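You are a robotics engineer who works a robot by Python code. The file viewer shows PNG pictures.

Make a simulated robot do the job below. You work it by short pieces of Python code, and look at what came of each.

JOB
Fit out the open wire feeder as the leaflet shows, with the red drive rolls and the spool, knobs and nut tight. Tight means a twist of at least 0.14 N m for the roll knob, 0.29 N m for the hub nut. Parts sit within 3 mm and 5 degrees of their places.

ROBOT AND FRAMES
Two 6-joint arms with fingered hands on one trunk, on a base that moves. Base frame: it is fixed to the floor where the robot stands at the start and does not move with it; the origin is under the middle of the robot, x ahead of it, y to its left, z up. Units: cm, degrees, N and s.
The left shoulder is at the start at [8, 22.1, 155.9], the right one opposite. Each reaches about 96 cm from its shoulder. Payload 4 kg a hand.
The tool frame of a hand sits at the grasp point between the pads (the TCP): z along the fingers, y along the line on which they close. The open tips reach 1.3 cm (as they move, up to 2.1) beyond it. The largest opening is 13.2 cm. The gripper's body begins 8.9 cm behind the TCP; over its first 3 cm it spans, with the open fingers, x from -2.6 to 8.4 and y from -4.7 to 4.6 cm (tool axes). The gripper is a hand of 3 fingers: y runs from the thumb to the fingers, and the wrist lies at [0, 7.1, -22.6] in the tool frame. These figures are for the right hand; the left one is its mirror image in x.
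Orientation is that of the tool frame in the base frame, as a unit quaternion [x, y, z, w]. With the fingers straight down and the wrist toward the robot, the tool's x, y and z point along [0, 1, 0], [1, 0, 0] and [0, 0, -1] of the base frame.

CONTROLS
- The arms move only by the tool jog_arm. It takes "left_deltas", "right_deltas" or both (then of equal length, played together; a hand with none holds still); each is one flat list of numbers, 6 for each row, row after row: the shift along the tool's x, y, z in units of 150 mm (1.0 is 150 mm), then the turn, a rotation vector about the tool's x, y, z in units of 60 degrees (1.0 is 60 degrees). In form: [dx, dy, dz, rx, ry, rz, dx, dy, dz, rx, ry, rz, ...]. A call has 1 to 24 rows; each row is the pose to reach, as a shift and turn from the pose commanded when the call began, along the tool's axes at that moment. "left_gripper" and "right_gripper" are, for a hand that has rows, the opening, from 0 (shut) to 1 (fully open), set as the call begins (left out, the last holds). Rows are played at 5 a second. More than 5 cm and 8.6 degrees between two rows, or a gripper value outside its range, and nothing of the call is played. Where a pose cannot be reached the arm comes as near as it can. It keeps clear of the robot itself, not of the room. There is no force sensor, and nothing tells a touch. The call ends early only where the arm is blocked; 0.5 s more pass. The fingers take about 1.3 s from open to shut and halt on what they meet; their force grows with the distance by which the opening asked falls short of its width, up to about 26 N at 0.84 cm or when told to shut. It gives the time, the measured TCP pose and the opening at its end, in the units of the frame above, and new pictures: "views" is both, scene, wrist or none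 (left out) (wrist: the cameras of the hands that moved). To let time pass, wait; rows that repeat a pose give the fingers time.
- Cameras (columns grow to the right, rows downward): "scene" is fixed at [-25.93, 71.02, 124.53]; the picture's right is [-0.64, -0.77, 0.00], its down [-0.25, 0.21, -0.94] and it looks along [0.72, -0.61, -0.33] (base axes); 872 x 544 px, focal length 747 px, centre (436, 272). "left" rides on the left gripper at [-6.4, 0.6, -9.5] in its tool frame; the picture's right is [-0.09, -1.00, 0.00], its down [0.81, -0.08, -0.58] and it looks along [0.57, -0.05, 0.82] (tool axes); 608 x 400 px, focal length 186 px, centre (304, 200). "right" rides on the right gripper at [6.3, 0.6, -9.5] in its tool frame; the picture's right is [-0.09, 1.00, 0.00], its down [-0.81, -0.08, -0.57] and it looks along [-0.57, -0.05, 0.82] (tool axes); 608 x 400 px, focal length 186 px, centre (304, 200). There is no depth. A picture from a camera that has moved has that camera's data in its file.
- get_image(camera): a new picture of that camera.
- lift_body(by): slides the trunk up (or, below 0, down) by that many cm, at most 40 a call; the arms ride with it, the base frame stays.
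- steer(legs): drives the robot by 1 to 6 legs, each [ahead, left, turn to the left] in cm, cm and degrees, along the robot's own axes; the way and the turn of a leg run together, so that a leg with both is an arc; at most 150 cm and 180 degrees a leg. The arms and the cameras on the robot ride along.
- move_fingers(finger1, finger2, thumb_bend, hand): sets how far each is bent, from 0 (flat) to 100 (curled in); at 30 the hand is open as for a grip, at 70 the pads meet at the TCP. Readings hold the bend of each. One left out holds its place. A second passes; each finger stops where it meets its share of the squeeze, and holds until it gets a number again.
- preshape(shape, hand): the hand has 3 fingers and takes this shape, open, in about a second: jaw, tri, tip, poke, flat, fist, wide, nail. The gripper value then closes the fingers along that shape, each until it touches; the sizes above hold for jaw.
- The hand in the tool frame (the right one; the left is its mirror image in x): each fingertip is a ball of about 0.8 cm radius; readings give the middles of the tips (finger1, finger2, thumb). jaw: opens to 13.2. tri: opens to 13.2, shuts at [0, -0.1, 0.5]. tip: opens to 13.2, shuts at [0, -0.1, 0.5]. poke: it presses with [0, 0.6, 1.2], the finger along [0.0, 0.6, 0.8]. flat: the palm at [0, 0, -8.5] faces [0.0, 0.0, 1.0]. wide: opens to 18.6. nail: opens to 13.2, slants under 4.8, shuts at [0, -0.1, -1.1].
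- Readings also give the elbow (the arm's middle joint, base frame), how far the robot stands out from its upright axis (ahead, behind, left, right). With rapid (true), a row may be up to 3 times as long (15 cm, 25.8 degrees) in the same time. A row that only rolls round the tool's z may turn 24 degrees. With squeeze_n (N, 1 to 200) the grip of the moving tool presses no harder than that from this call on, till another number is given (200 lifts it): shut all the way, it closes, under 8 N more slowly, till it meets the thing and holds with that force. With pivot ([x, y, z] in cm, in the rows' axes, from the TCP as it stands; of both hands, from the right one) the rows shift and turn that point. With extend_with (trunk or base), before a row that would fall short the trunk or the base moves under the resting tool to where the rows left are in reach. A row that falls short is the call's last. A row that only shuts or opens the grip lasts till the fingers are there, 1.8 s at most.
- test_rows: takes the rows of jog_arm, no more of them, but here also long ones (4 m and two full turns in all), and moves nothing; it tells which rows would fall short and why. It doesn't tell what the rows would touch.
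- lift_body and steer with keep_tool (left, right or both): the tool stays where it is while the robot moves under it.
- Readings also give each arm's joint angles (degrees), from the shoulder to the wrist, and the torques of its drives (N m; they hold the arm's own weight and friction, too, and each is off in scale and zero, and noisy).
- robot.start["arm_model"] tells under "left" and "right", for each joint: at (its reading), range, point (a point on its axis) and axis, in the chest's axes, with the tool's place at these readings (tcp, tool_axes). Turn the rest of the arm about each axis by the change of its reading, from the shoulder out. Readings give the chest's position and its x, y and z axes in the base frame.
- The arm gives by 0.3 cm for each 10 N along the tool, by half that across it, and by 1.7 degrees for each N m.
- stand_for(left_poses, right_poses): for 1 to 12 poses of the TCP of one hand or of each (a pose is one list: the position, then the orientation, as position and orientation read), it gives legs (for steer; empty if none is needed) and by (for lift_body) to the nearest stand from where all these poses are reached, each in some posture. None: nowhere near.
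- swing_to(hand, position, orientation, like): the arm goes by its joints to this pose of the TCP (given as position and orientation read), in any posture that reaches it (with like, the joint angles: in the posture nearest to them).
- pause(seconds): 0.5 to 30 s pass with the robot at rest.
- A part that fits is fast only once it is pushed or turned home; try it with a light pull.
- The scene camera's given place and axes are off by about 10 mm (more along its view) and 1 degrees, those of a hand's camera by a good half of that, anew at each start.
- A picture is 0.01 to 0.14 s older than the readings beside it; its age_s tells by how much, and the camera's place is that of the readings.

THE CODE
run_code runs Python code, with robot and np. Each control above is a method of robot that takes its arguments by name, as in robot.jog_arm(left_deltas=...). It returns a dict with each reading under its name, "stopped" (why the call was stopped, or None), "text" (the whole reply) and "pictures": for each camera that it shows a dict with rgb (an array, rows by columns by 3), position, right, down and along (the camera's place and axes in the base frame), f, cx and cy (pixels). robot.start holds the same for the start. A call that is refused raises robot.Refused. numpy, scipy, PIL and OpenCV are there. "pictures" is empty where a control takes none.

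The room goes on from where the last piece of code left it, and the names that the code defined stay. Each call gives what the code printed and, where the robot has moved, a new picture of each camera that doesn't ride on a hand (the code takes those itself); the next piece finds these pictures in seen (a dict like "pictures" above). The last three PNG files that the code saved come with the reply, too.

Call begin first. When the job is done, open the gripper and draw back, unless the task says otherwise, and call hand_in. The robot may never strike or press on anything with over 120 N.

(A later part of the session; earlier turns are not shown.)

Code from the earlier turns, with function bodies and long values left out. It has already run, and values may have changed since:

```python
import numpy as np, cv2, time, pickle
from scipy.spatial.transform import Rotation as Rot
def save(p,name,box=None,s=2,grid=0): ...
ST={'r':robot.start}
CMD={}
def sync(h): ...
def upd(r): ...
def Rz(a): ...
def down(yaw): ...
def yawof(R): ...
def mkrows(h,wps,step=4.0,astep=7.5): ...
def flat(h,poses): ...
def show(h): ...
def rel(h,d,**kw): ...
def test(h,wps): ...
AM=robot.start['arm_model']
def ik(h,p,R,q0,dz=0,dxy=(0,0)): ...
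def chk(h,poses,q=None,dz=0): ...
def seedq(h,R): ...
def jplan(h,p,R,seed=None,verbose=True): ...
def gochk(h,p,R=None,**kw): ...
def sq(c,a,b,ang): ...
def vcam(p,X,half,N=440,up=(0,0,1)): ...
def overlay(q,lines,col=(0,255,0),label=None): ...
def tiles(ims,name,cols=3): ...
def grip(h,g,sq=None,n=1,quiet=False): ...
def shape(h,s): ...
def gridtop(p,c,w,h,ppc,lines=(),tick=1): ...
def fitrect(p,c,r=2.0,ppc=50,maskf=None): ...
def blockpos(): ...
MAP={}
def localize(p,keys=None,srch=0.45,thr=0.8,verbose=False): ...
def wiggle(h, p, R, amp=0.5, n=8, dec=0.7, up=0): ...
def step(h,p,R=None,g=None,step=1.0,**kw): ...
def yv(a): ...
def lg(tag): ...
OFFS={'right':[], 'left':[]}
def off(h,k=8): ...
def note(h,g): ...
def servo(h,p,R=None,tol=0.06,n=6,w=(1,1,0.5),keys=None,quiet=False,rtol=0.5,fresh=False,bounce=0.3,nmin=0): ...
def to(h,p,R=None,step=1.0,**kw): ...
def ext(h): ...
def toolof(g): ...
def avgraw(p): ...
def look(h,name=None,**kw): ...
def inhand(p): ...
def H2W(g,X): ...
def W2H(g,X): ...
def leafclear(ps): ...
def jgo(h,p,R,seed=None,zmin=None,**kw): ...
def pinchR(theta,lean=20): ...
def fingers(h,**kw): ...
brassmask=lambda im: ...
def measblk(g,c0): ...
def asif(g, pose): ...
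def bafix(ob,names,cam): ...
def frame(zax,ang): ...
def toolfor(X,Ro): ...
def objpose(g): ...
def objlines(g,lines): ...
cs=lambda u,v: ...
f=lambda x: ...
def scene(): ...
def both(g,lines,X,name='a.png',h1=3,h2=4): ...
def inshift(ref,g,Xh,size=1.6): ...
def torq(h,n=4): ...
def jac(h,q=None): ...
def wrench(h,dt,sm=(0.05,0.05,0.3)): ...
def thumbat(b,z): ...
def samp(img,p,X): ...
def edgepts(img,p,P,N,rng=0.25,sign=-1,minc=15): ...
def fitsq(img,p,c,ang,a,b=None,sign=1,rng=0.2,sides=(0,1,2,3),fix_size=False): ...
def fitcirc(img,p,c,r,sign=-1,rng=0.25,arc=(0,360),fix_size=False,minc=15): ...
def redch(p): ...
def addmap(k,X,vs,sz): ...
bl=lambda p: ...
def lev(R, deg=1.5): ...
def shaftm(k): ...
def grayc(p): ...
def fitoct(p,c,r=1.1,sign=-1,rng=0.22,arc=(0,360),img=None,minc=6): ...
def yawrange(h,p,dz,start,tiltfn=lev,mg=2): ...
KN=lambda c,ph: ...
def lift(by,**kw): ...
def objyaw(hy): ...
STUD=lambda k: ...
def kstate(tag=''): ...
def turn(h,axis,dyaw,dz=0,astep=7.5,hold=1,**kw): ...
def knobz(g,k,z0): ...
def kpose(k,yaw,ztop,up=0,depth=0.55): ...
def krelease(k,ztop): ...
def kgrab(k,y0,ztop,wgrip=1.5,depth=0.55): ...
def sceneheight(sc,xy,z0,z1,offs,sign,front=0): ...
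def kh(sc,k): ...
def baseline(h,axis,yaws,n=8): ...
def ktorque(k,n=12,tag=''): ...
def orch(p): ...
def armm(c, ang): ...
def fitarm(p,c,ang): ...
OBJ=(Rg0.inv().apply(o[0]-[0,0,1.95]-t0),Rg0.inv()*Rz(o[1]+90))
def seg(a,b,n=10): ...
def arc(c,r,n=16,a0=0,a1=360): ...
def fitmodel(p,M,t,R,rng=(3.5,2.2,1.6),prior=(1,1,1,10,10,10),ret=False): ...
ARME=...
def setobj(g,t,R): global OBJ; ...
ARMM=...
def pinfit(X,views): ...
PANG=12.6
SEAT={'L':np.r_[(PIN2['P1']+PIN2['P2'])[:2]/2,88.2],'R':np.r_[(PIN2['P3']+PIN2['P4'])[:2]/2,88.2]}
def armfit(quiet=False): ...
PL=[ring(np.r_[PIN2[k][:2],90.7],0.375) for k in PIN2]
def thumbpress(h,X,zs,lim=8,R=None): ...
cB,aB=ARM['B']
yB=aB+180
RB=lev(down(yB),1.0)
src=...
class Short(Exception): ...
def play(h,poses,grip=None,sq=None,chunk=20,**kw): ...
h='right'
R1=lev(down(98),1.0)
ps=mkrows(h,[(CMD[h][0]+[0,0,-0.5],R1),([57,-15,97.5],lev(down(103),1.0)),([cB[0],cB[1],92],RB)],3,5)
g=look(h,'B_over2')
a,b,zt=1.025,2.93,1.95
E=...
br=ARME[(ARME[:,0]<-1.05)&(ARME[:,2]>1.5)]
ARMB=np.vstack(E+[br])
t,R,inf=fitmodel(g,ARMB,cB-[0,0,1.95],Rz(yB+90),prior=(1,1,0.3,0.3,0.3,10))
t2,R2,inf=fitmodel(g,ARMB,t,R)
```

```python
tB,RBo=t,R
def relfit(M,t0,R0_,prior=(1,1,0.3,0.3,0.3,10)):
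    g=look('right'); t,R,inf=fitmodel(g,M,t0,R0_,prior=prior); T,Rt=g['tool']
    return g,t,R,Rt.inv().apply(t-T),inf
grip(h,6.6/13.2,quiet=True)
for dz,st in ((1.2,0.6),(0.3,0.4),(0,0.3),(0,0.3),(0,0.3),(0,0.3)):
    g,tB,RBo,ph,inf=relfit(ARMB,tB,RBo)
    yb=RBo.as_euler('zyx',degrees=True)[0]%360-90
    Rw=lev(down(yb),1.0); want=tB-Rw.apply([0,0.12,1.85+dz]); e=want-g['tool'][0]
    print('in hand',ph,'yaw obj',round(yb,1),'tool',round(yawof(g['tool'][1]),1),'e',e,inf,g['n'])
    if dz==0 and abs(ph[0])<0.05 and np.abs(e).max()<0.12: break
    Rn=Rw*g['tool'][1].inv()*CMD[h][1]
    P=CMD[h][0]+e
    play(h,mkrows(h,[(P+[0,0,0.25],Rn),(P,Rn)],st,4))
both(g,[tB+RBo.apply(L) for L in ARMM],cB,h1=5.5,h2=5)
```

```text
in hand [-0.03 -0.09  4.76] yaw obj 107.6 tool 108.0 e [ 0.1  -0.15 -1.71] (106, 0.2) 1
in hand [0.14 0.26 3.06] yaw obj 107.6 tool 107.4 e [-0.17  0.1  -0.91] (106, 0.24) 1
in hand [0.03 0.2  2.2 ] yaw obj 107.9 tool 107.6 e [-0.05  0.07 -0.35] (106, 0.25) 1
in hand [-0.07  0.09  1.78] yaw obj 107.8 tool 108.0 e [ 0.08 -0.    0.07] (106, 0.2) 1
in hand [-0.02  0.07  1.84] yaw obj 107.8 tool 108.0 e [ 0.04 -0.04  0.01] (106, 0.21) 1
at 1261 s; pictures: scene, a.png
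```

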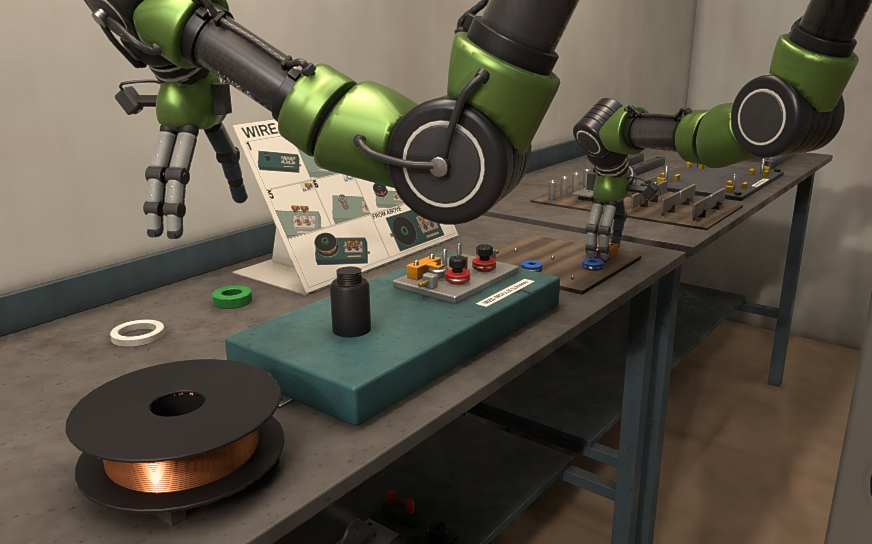

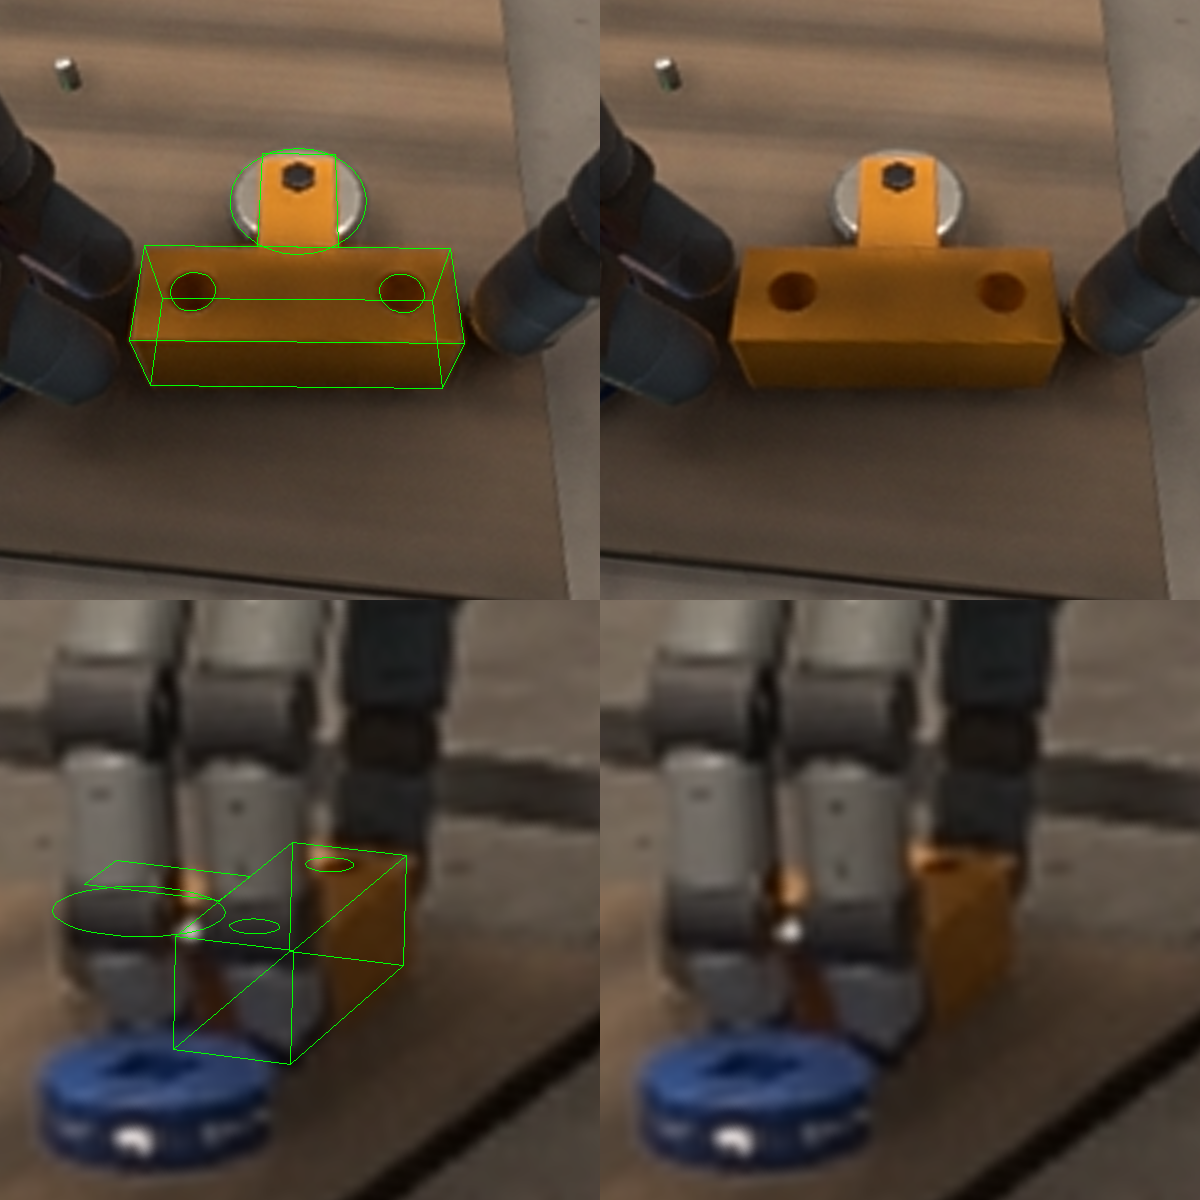

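```python
MAP.pop('B1',None)
FREE=(1,1,1,10,10,10)
grip(h,5.8/13.2); g,tB,RBo,ph,inf=relfit(ARMB,tB,RBo,FREE); print(ph,(g['tool'][1].inv()*RBo).as_matrix().round(2).tolist(),inf)
grip(h,4.95/13.2); g,tB,RBo,ph,inf=relfit(ARMB,tB,RBo,FREE); setobj(g,tB,RBo); print(ph,(g['tool'][1].inv()*RBo).as_matrix().round(2).tolist(),inf)
def heldfit(M,name=None):
    g=look('right',name); t,R,inf=fitmodel(g,M,*objpose(g)); setobj(g,t,R)
    print('held',t,'eul',R.as_euler('zyx',degrees=True),'in hand',OBJ[0],inf,'w',ST['r']['right_gripper_width'],ST['r']['right_fingertips'],'n',g['n']); return g,t,R
rel(h,[0,0,0.6],step=0.3,quiet=True); g,t,R=heldfit(ARMB)
rel(h,[0,0,1.2],step=0.4,quiet=True); g,t,R=heldfit(ARMB)
both(g,objlines(g,ARMM),cB+[0,0,1.5],h1=5.5,h2=5)
```

```text
right g 0.439 w 5.77 bend [52.0, 52.0, 52.0] tips [[1.16, 3.76, 0.61], [-1.16, 3.72, 0.59], [0.05, -3.81, 0.43]]
[-0.05  0.09  1.84] [[1.0, 0.0, 0.01], [0.0, -1.0, 0.01], [0.01, -0.01, -1.0]] (106, 0.2)
right g 0.375 w 5.31 bend [54.0, 54.0, 54.0] tips [[1.14, 3.55, 0.53], [-1.2, 3.47, 0.47], [-0.07, -3.51, 0.37]]
[-0.04  0.11  1.78] [[1.0, 0.0, -0.0], [0.0, -1.0, 0.02], [-0.0, -0.02, -1.0]] (105, 0.19)
held [ 55.33 -36.47  83.41] eul [-162.34    0.31   -0.23] in hand [-0.02  0.07  1.75] (106, 0.18) w 5.38 [[1.14, 3.55, 0.53], [-1.2, 3.47, 0.47], [-0.07, -3.51, 0.37]] n 0
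held [ 55.16 -36.37  84.59] eul [-162.24    0.51   -0.27] in hand [-0.01  0.07  1.76] (106, 0.15) w 5.38 [[1.14, 3.55, 0.53], [-1.2, 3.47, 0.47], [-0.07, -3.51, 0.37]] n 0
at 1265 s; pictures: scene, a.png
```

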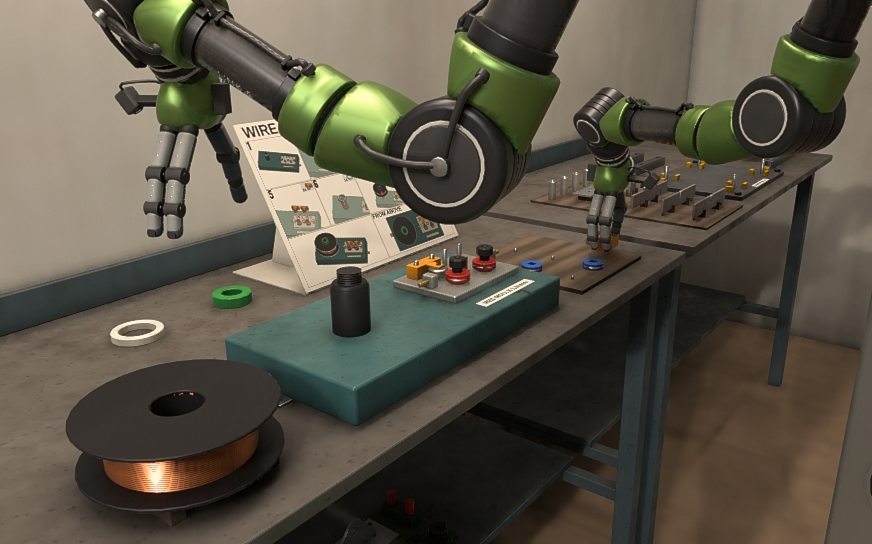

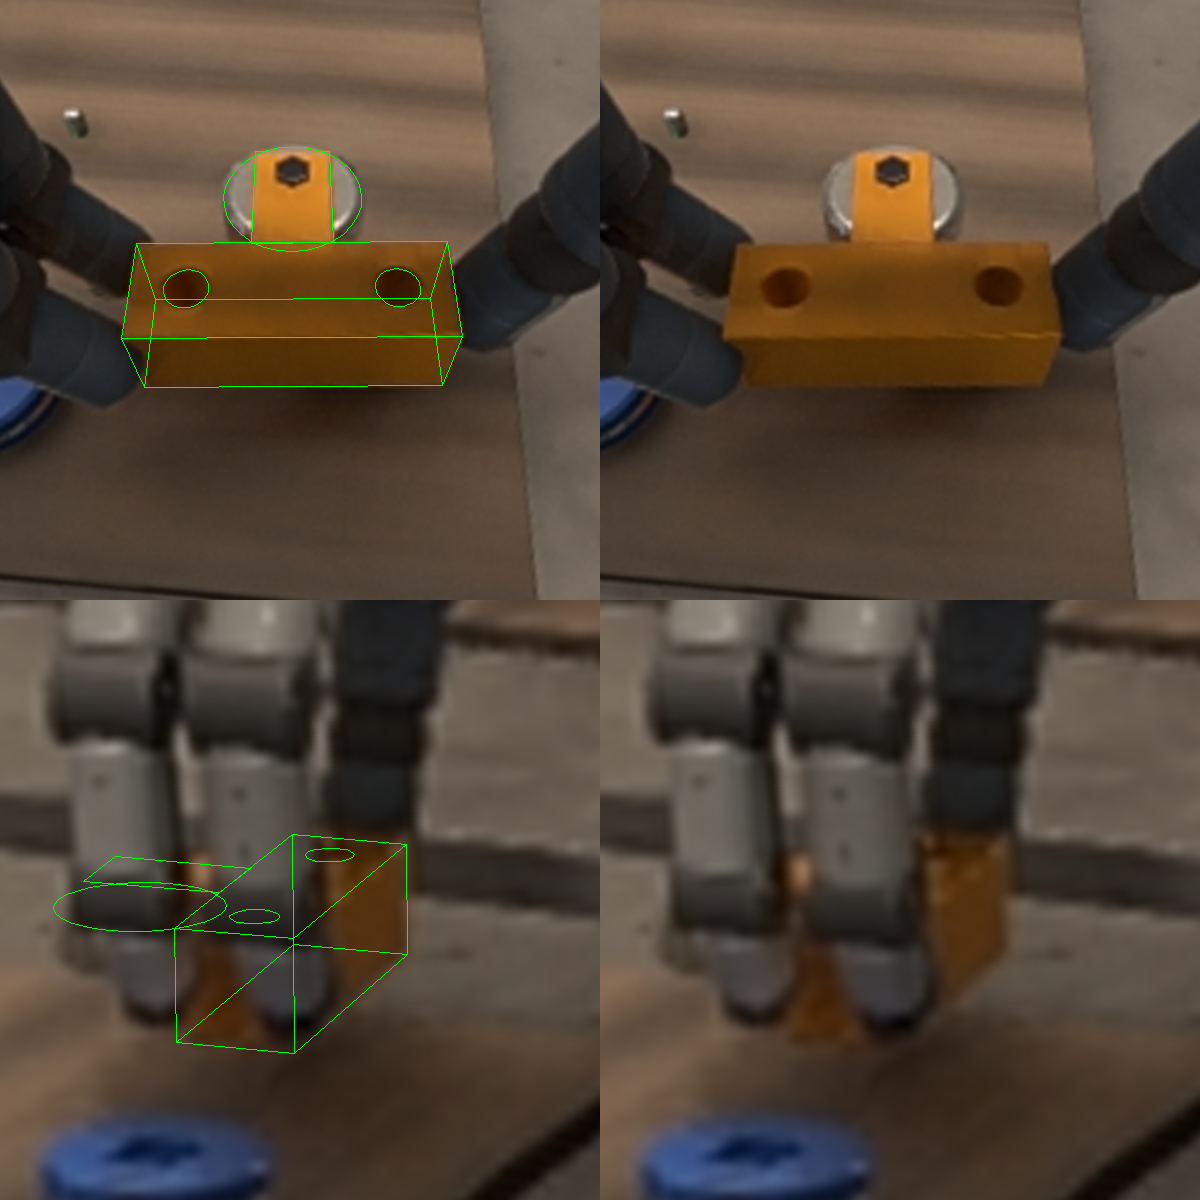

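```python
rel(h,[0,0,9],step=1.5,quiet=True); show(h)
Tp,Rp=toolfor(SEAT['R'],Rz(PANG)); print(Tp,yawof(Rp))
for tgt in ([55,-28,96],[52,-20,97],[57,-10,97]):
    ps=jplan(h,tgt,lev(down(-77),1.0))
    if ps: print('leaf',leafclear(ps),'zmin',min(p[2] for p,R in ps),'max tilt',max(np.degrees(np.arccos(-R.apply([0,0,1])[2])) for p,R in ps))
for dz in (0,4,8):
    print(dz,ik(h,Tp+[0,0,3],Rp,seedq(h,Rp),dz),ik(h,Tp+[0,0,7],Rp,seedq(h,Rp),dz))
```

```text
right t 1266.9 pos [ 55.27 -36.41  95.59] yaw 107.9 err [ 0.12  0.18 -0.11] rot [ 0.05 -0.56  0.09] w 5.38 q [10.1, 12.2, 0.0, 92.9, -33.8, -85.0, -121.1]
[59.3  -2.21 89.96] -77.18190953982898
IK FAIL 0.8062144936457825 [  14.32   18.45    0.     84.1    38.62 -115.     76.55]
right q1 [   6.   13.    0.   94.   41. -115.   87.] rows 33
[[55.0, -37.0, 96.0], [59.0, -32.0, 96.0], [62.0, -28.0, 97.0], [64.0, -26.0, 98.0], [65.0, -26.0, 98.0], [64.0, -25.0, 98.0], [61.0, -24.0, 97.0], [57.0, -23.0, 97.0], [52.0, -20.0, 97.0]]
leaf 22.590017813257706 zmin 95.45312683407845 max tilt 46.72990125016967
right q1 [  -6.   21.    0.   83.   40. -105.   94.] rows 32
[[55.0, -37.0, 96.0], [60.0, -30.0, 96.0], [64.0, -26.0, 97.0], [67.0, -23.0, 98.0], [69.0, -21.0, 99.0], [68.0, -19.0, 99.0], [66.0, -17.0, 97.0], [62.0, -14.0, 97.0], [57.0, -10.0, 97.0]]
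leaf 18.322072063507623 zmin 95.47811894426933 max tilt 49.70147961674609
0 (array([-14.08,  26.89,   0.  ,  66.77,  39.04, -92.56,  93.7 ]), np.float64(1.212050299667146e-13)) (array([-14.07,  26.97,   0.  ,  73.31,  39.42, -97.69,  97.89]), np.float64(1.906260593812749e-12))
4 (array([-14.08,  27.75,   0.  ,  58.69,  39.06, -86.94,  89.15]), np.float64(3.6966535243307566e-14)) (array([-14.08,  26.89,   0.  ,  66.77,  39.04, -92.56,  93.7 ]), np.float64(1.212050299667146e-13))
8 (array([-14.08,  29.99,   0.  ,  48.14,  39.64, -80.51,  83.86]), np.float64(1.8440811987042698e-10)) (array([-14.08,  27.75,   0.  ,  58.69,  39.06, -86.94,  89.15]), np.float64(3.6966535243307566e-14))
at 1267 s; pictures: scene
```

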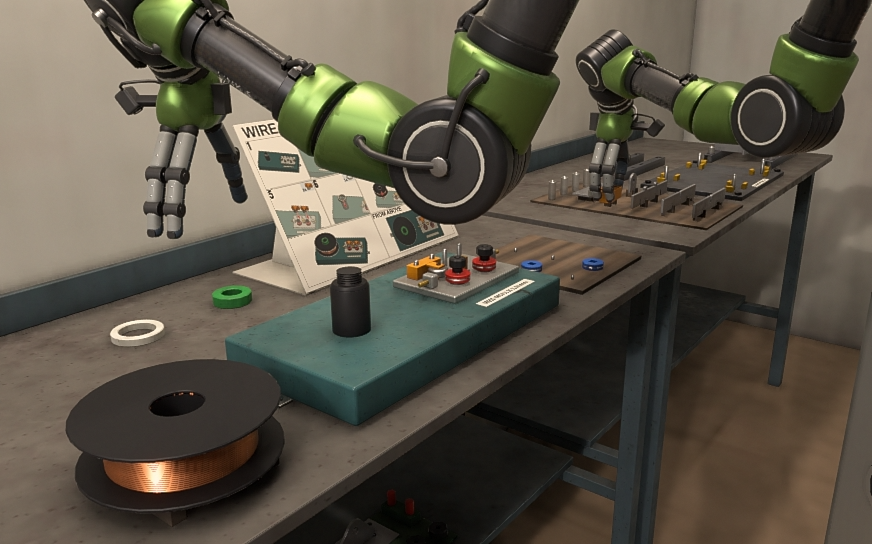

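```python
jgo(h,[57,-10,97],lev(down(-77),1.0))
g,t,R=heldfit(ARMB)
Tp,Rp=toolfor(SEAT['R'],Rz(PANG))
OFFS[h]=[]
gochk(h,Tp+[0,0,5.5],Rp,step=2)
g,t,R=heldfit(ARMB,'B_hover'); note(h,g); print(off(h),g['d'])
save(g,'b.png')
both(g,objlines(g,ARMM)+PL,SEAT['R']+[0,0,4.5],h1=6,h2=6)
```

```text
right q1 [  -6.   21.    0.   83.   40. -105.   94.] rows 32
[[55.0, -37.0, 96.0], [60.0, -30.0, 96.0], [64.0, -26.0, 97.0], [67.0, -23.0, 98.0], [69.0, -21.0, 99.0], [68.0, -19.0, 99.0], [66.0, -17.0, 97.0], [62.0, -14.0, 97.0], [57.0, -10.0, 97.0]]
right t 1274.4 pos [57.02 -9.86 96.79] yaw -76.7 err [ 0.02  0.14 -0.21] rot [0.3  0.04 0.33] w 5.31 q [-6.3, 20.1, 0.0, 84.1, 40.5, -105.2, 93.7]
held [57.03 -9.96 94.95] eul [12.96 -1.19  0.89] in hand [-0.01  0.06  1.79] (106, 0.26) w 5.31 [[1.14, 3.55, 0.53], [-1.2, 3.47, 0.47], [-0.07, -3.51, 0.37]] n 5
right t 1276.1 pos [59.15 -2.21 95.06] yaw -76.8 err [-0.17 -0.   -0.43] rot [ 0.21 -0.32  0.22] w 5.31 q [-14.5, 26.4, 0.0, 71.7, 38.9, -96.1, 96.6]
held [59.16 -2.13 93.38] eul [12.6   0.83  0.86] in hand [-0.02  0.04  1.74] (105, 0.28) w 5.31 [[1.14, 3.55, 0.53], [-1.2, 3.47, 0.47], [-0.07, -3.51, 0.37]] n 3
[-0.13  0.16 -0.37] [-0.03  0.07  0.    0.05  0.01 -0.08]
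at 1276 s; pictures: scene, b.png, a.png
```

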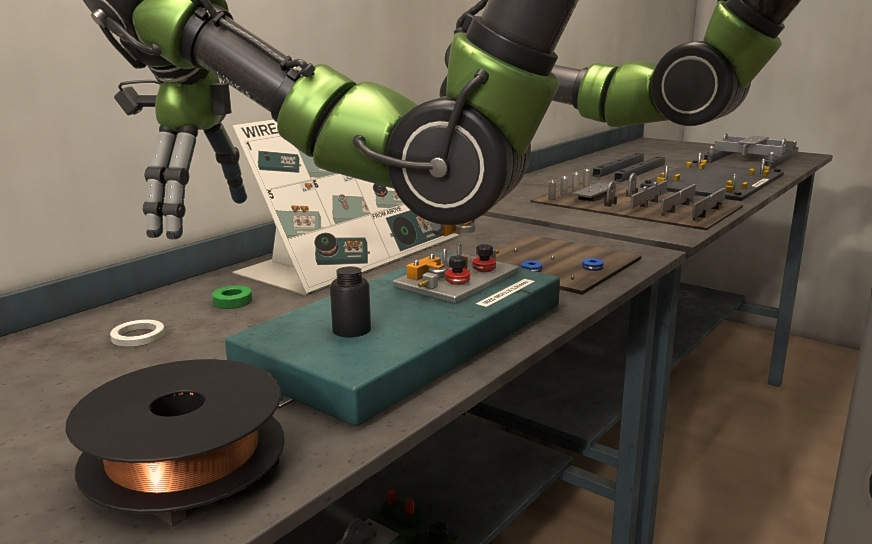

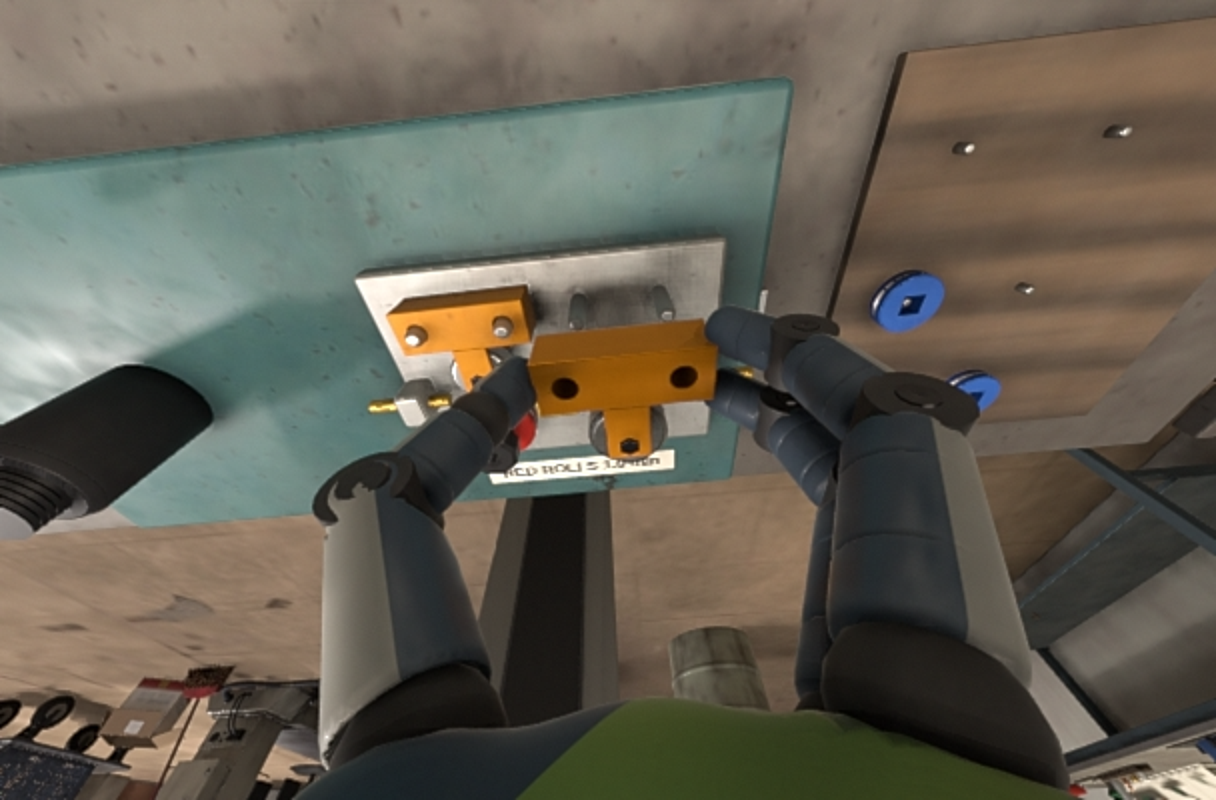

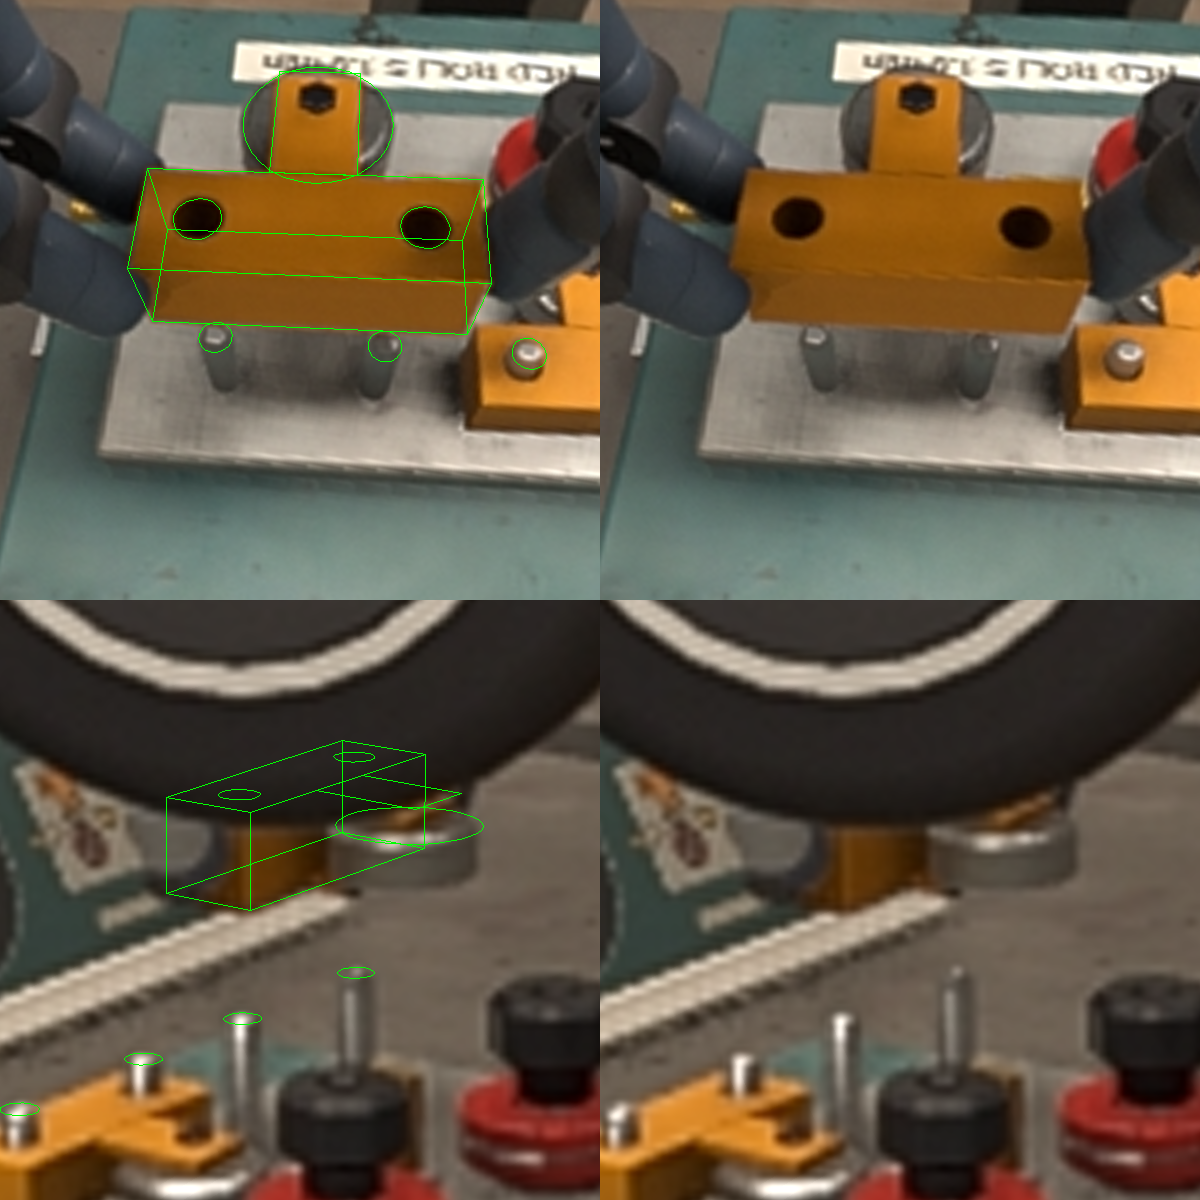

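```python
KS='R'
def refA(g):
    M=ARMB[ARMB[:,0]>-1.03]
    t,R,inf=fitmodel(g,M,SEAT['L'],Rz(PANG),prior=(1,1,0.03,0.3,0.3,10)); return t-SEAT['L'],round(R.as_euler('zyx',degrees=True)[0],1),inf
print('refA',refA(g))
for i in range(5):
    Tp,Rp=toolfor(SEAT['R'],Rz(PANG)); Rc=Rot.from_rotvec(0.7*(Rp*g['tool'][1].inv()).as_rotvec())*CMD[h][1]
    P=Tp+[0,0,2.9]-off(h)
    play(h,mkrows(h,[(P+[0,0,0.3],Rc),(P,Rc)],0.8,4))
    g,t,R=heldfit(ARMB); note(h,g); e=t-SEAT['R']; print('  d seat',e,'refA',refA(g))
    if np.abs(e[:2]).max()<0.06: break
both(g,objlines(g,ARMM)+PL,SEAT['R']+[0,0,3.0],h1=5,h2=4.5)
```

```text
refA (array([-0.02, -0.02, -0.03]), np.float64(13.5), (82, 0.23))
held [59.42 -2.4  91.29] eul [12.76 -0.67 -0.46] in hand [0.01 0.05 1.75] (104, 0.29) w 5.31 [[1.14, 3.55, 0.53], [-1.2, 3.47, 0.47], [-0.07, -3.51, 0.37]] n 3
  d seat [ 0.13 -0.08  3.09] refA (array([-0.05,  0.02, -0.04]), np.float64(13.6), (79, 0.24))
held [59.34 -2.36 91.24] eul [12.65  0.04  0.  ] in hand [0.   0.05 1.75] (105, 0.26) w 5.31 [[1.14, 3.55, 0.53], [-1.2, 3.47, 0.47], [-0.07, -3.51, 0.37]] n 3
  d seat [ 0.04 -0.05  3.04] refA (array([-0.05,  0.01, -0.04]), np.float64(13.5), (78, 0.23))
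at 1278 s; pictures: scene, a.png
```

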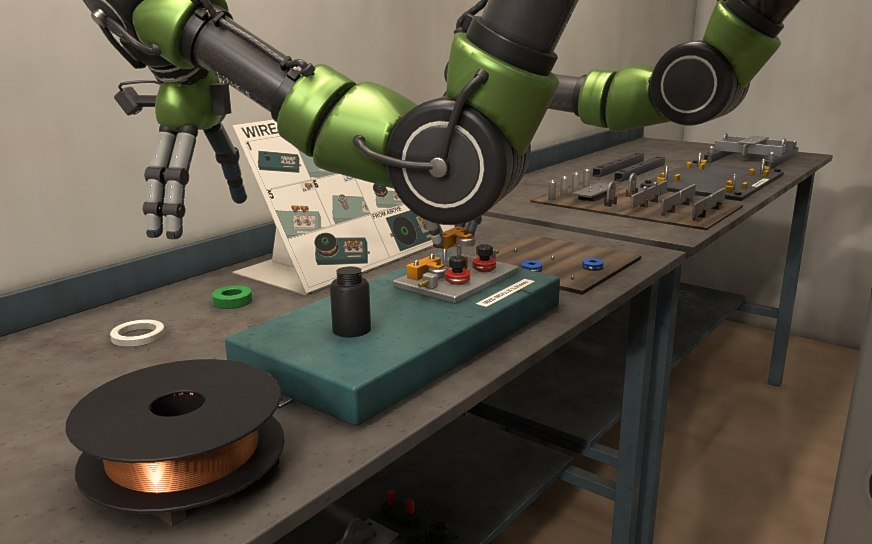

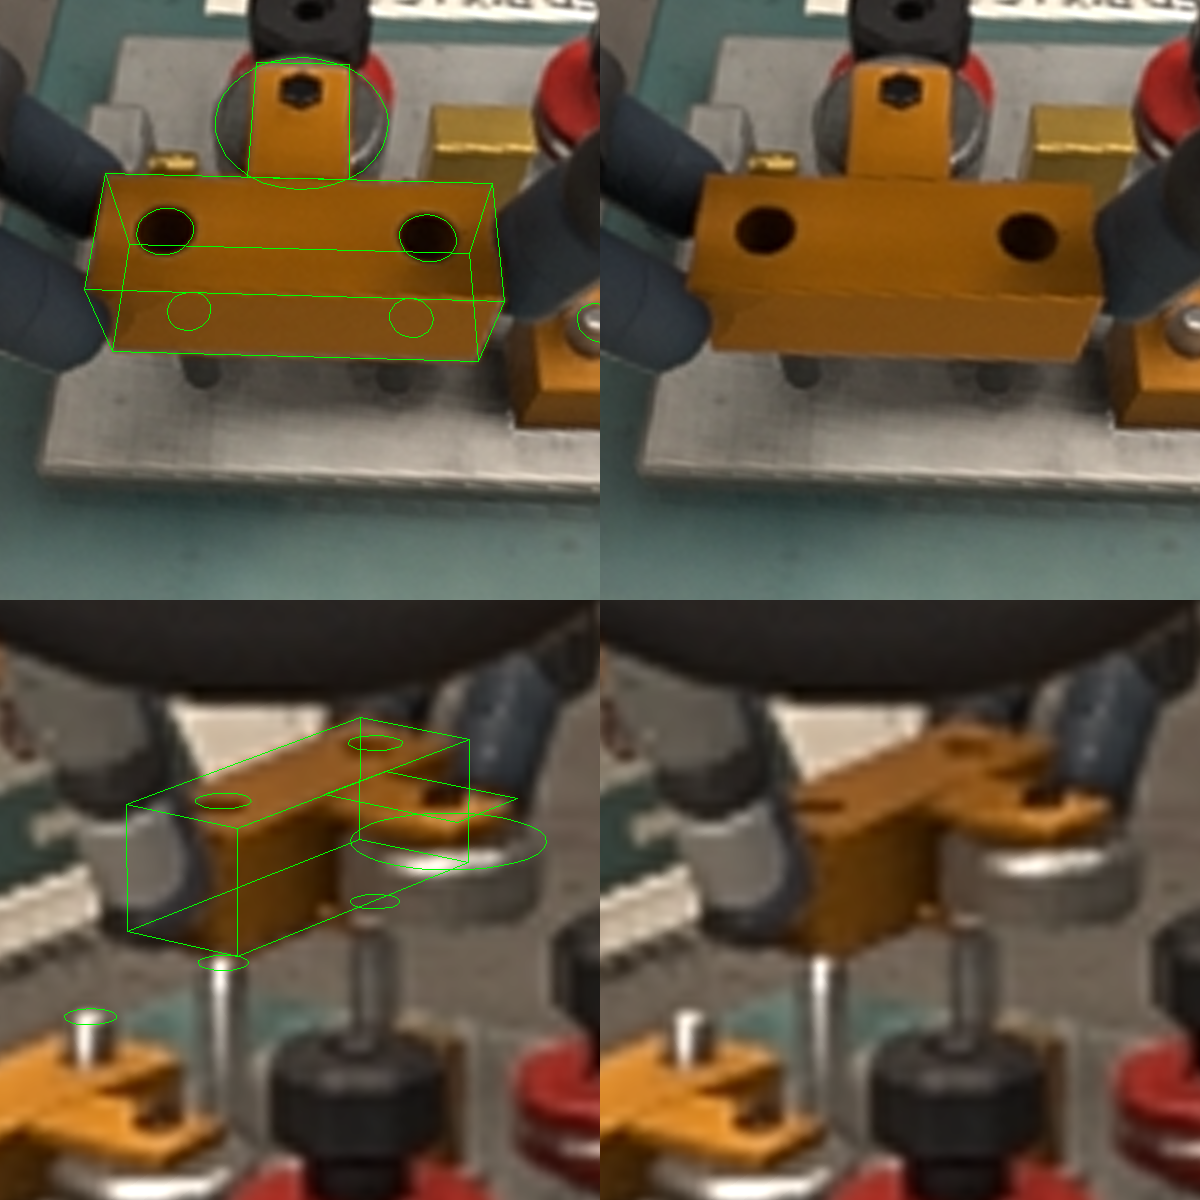

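```python
base=torq(h,4)
Tp,Rp=toolfor(SEAT['R'],Rz(PANG)); Rc=CMD[h][1]
OFFS[h]=OFFS[h][-2:]
for dz in (2.65,2.4,2.1,1.75,1.45,1.25):
    to(h,Tp+[-0.02,0,dz],Rc,step=0.3)
    w=wrench(h,torq(h,3)-base)
    g,t,R=heldfit(ARMB); note(h,g); print('  dz',dz,'d seat',t-SEAT['R'],'F',w)
    if np.linalg.norm(w[:3])>3.5: break
both(g,objlines(g,ARMM)+PL,SEAT['R']+[0,0,2.3],h1=5,h2=4.5)
```

```text
held [59.22 -2.29 90.75] eul [12.82 -1.2  -0.62] in hand [0.02 0.05 1.79] (106, 0.2) w 5.33 [[1.17, 3.47, 0.55], [-1.26, 3.5, 0.5], [-0.07, -3.51, 0.37]] n 3
  dz 2.65 d seat [-0.07  0.02  2.55] F [ 0.25  0.29 -0.69 -0.01  0.01 -0.01]
held [59.27 -2.29 90.45] eul [12.21 -0.8  -0.46] in hand [0.01 0.05 1.79] (105, 0.2) w 5.33 [[1.17, 3.47, 0.55], [-1.26, 3.5, 0.5], [-0.07, -3.51, 0.37]] n 3
  dz 2.4 d seat [-0.02  0.03  2.25] F [ 0.38  0.58 -0.33 -0.02 -0.    0.  ]
held [59.28 -2.28 90.25] eul [12.3   0.01 -0.7 ] in hand [-0.02  0.05  1.78] (106, 0.25) w 5.33 [[1.17, 3.47, 0.55], [-1.26, 3.5, 0.5], [-0.07, -3.51, 0.37]] n 3
  dz 2.1 d seat [-0.02  0.03  2.05] F [ 1.35  0.53 -0.46  0.    0.   -0.01]
held [59.28 -2.33 89.94] eul [12.25 -0.13 -0.75] in hand [-0.04  0.05  1.79] (106, 0.26) w 5.33 [[1.17, 3.47, 0.55], [-1.26, 3.5, 0.5], [-0.07, -3.51, 0.37]] n 3
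  dz 1.75 d seat [-0.02 -0.01  1.74] F [ 2.33  0.38 -0.47 -0.01 -0.03 -0.05]
held [59.29 -2.36 89.67] eul [12.07  0.16 -0.35] in hand [-0.06  0.04  1.79] (106, 0.21) w 5.33 [[1.17, 3.47, 0.55], [-1.26, 3.5, 0.5], [-0.07, -3.51, 0.37]] n 3
  dz 1.45 d seat [-0.01 -0.04  1.47] F [ 3.85  0.5  -1.68  0.03  0.06  0.03]
at 1291 s; pictures: scene, a.png
```

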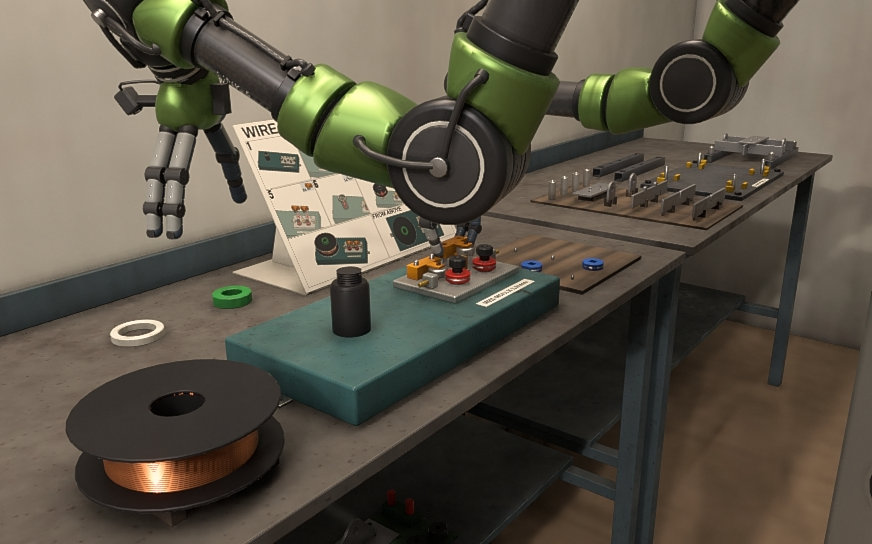

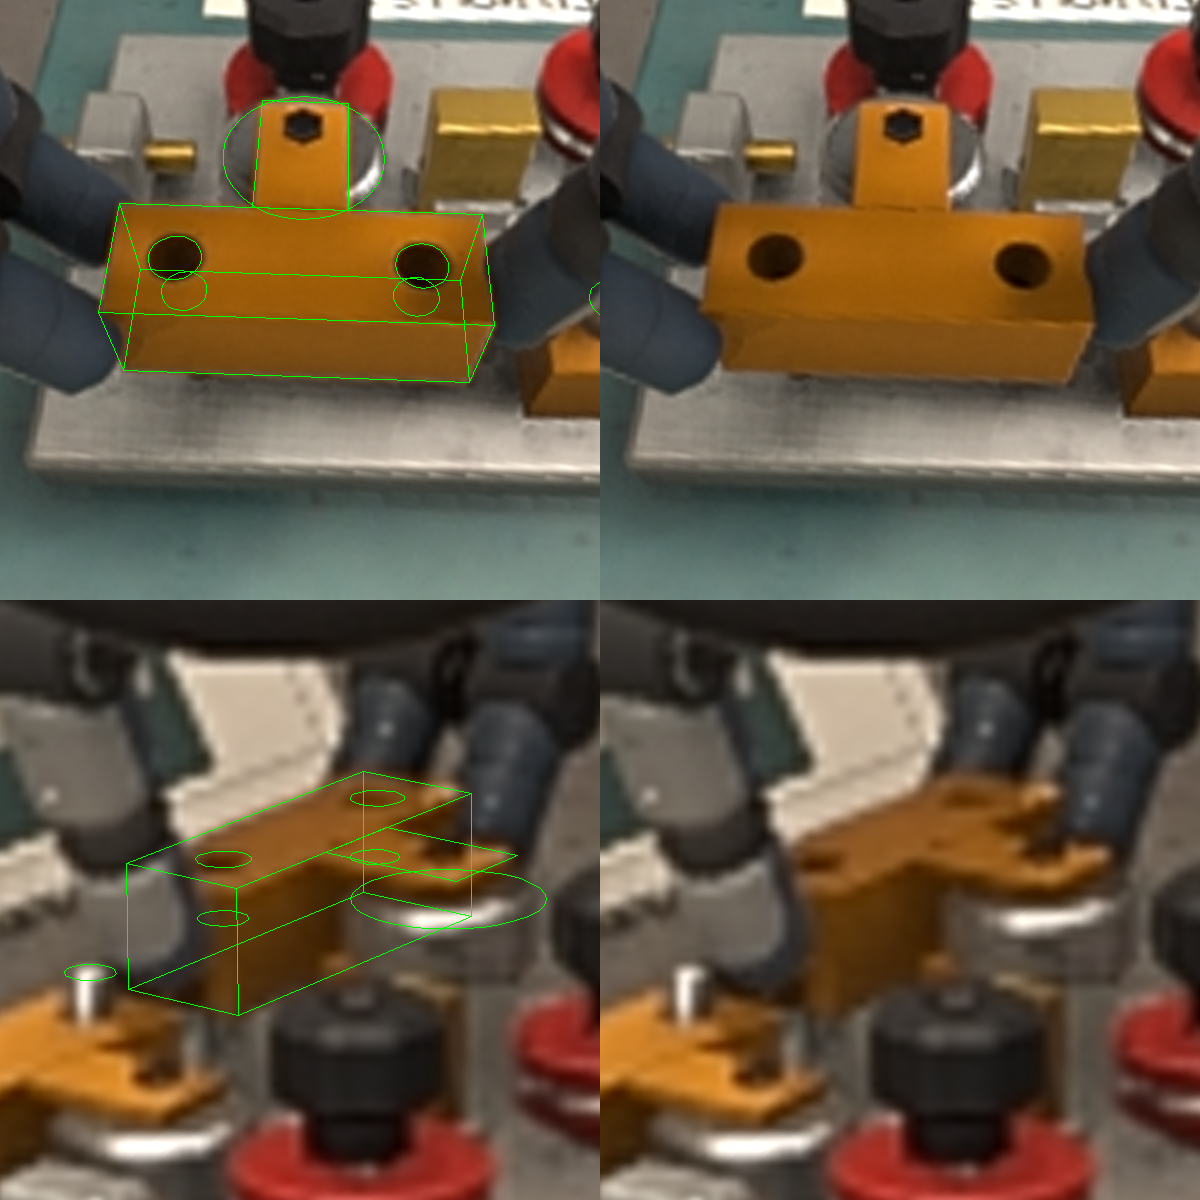

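```python
for d in ([-0.09,-0.02,-0.15],[-0.02,0,-0.15]):
    rel(h,d,step=0.3,quiet=True); w=wrench(h,torq(h,3)-base)
    g,t,R=heldfit(ARMB); print('  d seat',t-SEAT['R'],'F',w)
    if w[2]<-2.5: break
grip(h,6.3/13.2)
g=look(h)
for z0 in (0,1.1):
    t,R,inf=fitmodel(g,ARMB,SEAT['R']+[0,0,z0],Rz(PANG)); print(z0,t-SEAT['R'],R.as_euler('zyx',degrees=True),inf)
print(wrench(h,torq(h,3)-base))
both(g,[SEAT['R']+Rz(PANG).apply(L) for L in ARMM]+PL,SEAT['R']+[0,0,2.0],h1=5,h2=4.5)
```

```text
held [59.29 -2.37 89.47] eul [12.29 -1.66 -0.26] in hand [0.02 0.05 1.8 ] (105, 0.21) w 5.34 [[1.17, 3.47, 0.55], [-1.26, 3.5, 0.5], [-0.07, -3.51, 0.37]] n 3
  d seat [-0.   -0.05  1.27] F [-0.23  0.61 -1.64  0.01  0.01  0.01]
held [59.29 -2.37 89.43] eul [12.28 -1.96 -0.04] in hand [0.02 0.1  1.8 ] (106, 0.3) w 5.29 [[1.17, 3.47, 0.55], [-1.26, 3.5, 0.5], [-0.07, -3.51, 0.37]] n 3
  d seat [-0.01 -0.06  1.23] F [-0.59  1.5  -2.07 -0.03 -0.01  0.01]
right g 0.477 w 6.02 bend [51.0, 51.0, 52.0] tips [[1.16, 3.87, 0.52], [-1.18, 3.92, 0.45], [0.0, -3.83, 0.35]]
0 [-0.06  0.04  0.37] [12.24 -0.46  3.68] (106, 0.25)
1.1 [-0.05  0.04  0.43] [11.94  0.08  3.71] (105, 0.21)
[-0.29  6.64 -6.68 -0.1  -0.02 -0.01]
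at 1299 s; pictures: scene, a.png
```

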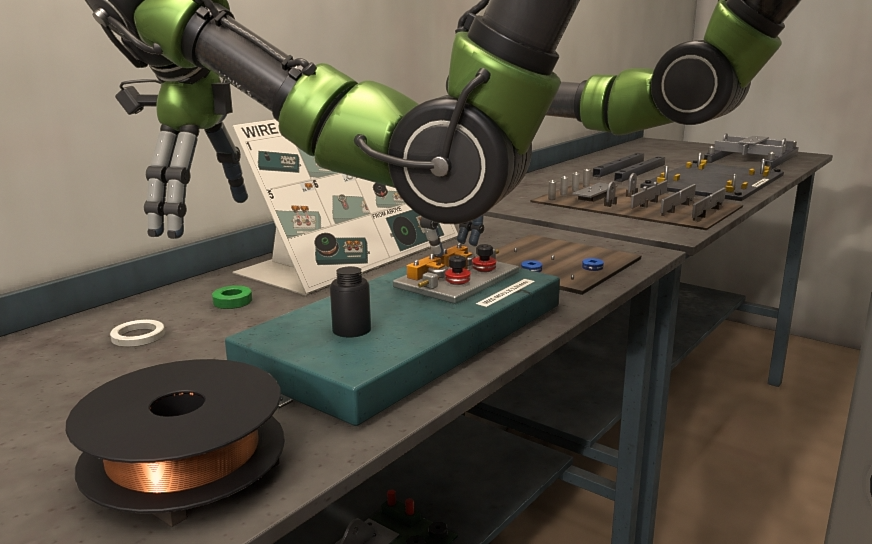

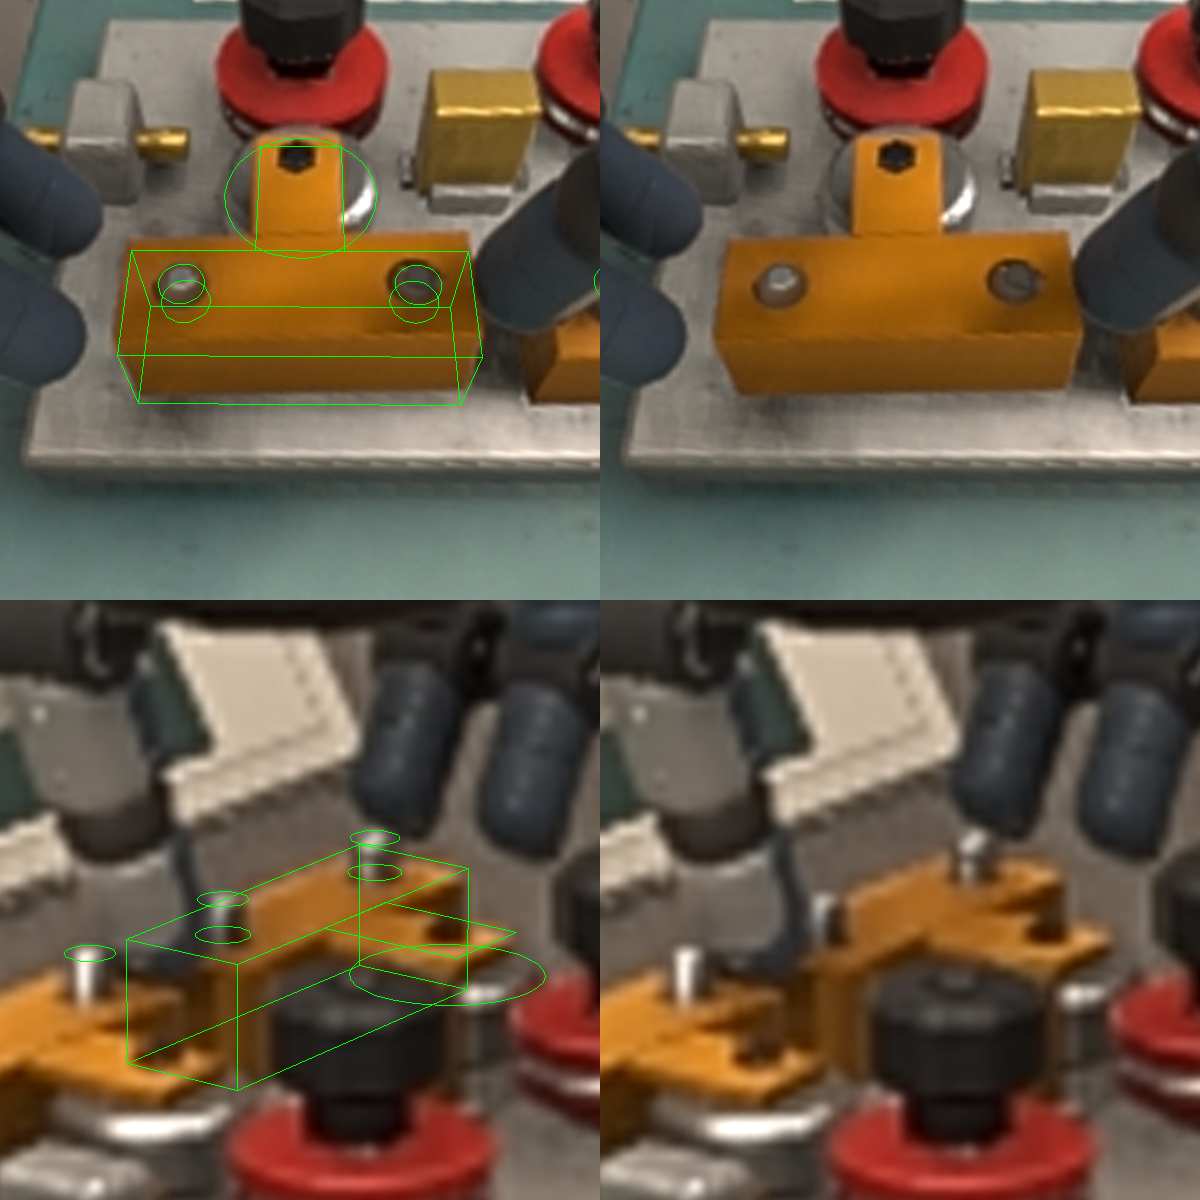

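```python
rel(h,np.array([0,0,0.6]),step=0.3,quiet=True); rel(h,[0,0,1.6],step=0.6,quiet=True)
g=look(h); note(h,g)
t,R,inf=fitmodel(g,ARMB,SEAT['R'],Rz(PANG)); print(t-SEAT['R'],R.as_euler('zyx',degrees=True),inf,'refA',refA(g))
print(wrench(h,torq(h,3)-base))
both(g,[SEAT[k]+Rz(PANG).apply(L) for L in ARMM for k in 'LR']+PL,(SEAT['R']+SEAT['L'])/2+[0,0,2.0],h1=8,h2=7)
```

```text
[-0.08 -0.08 -0.14] [13.09  0.25 -0.87] (106, 0.19) refA (array([-0.05,  0.02, -0.04]), np.float64(13.5), (80, 0.22))
[ 0.31  0.45 -1.37 -0.01  0.01 -0.02]
at 1302 s; pictures: scene, a.png
```

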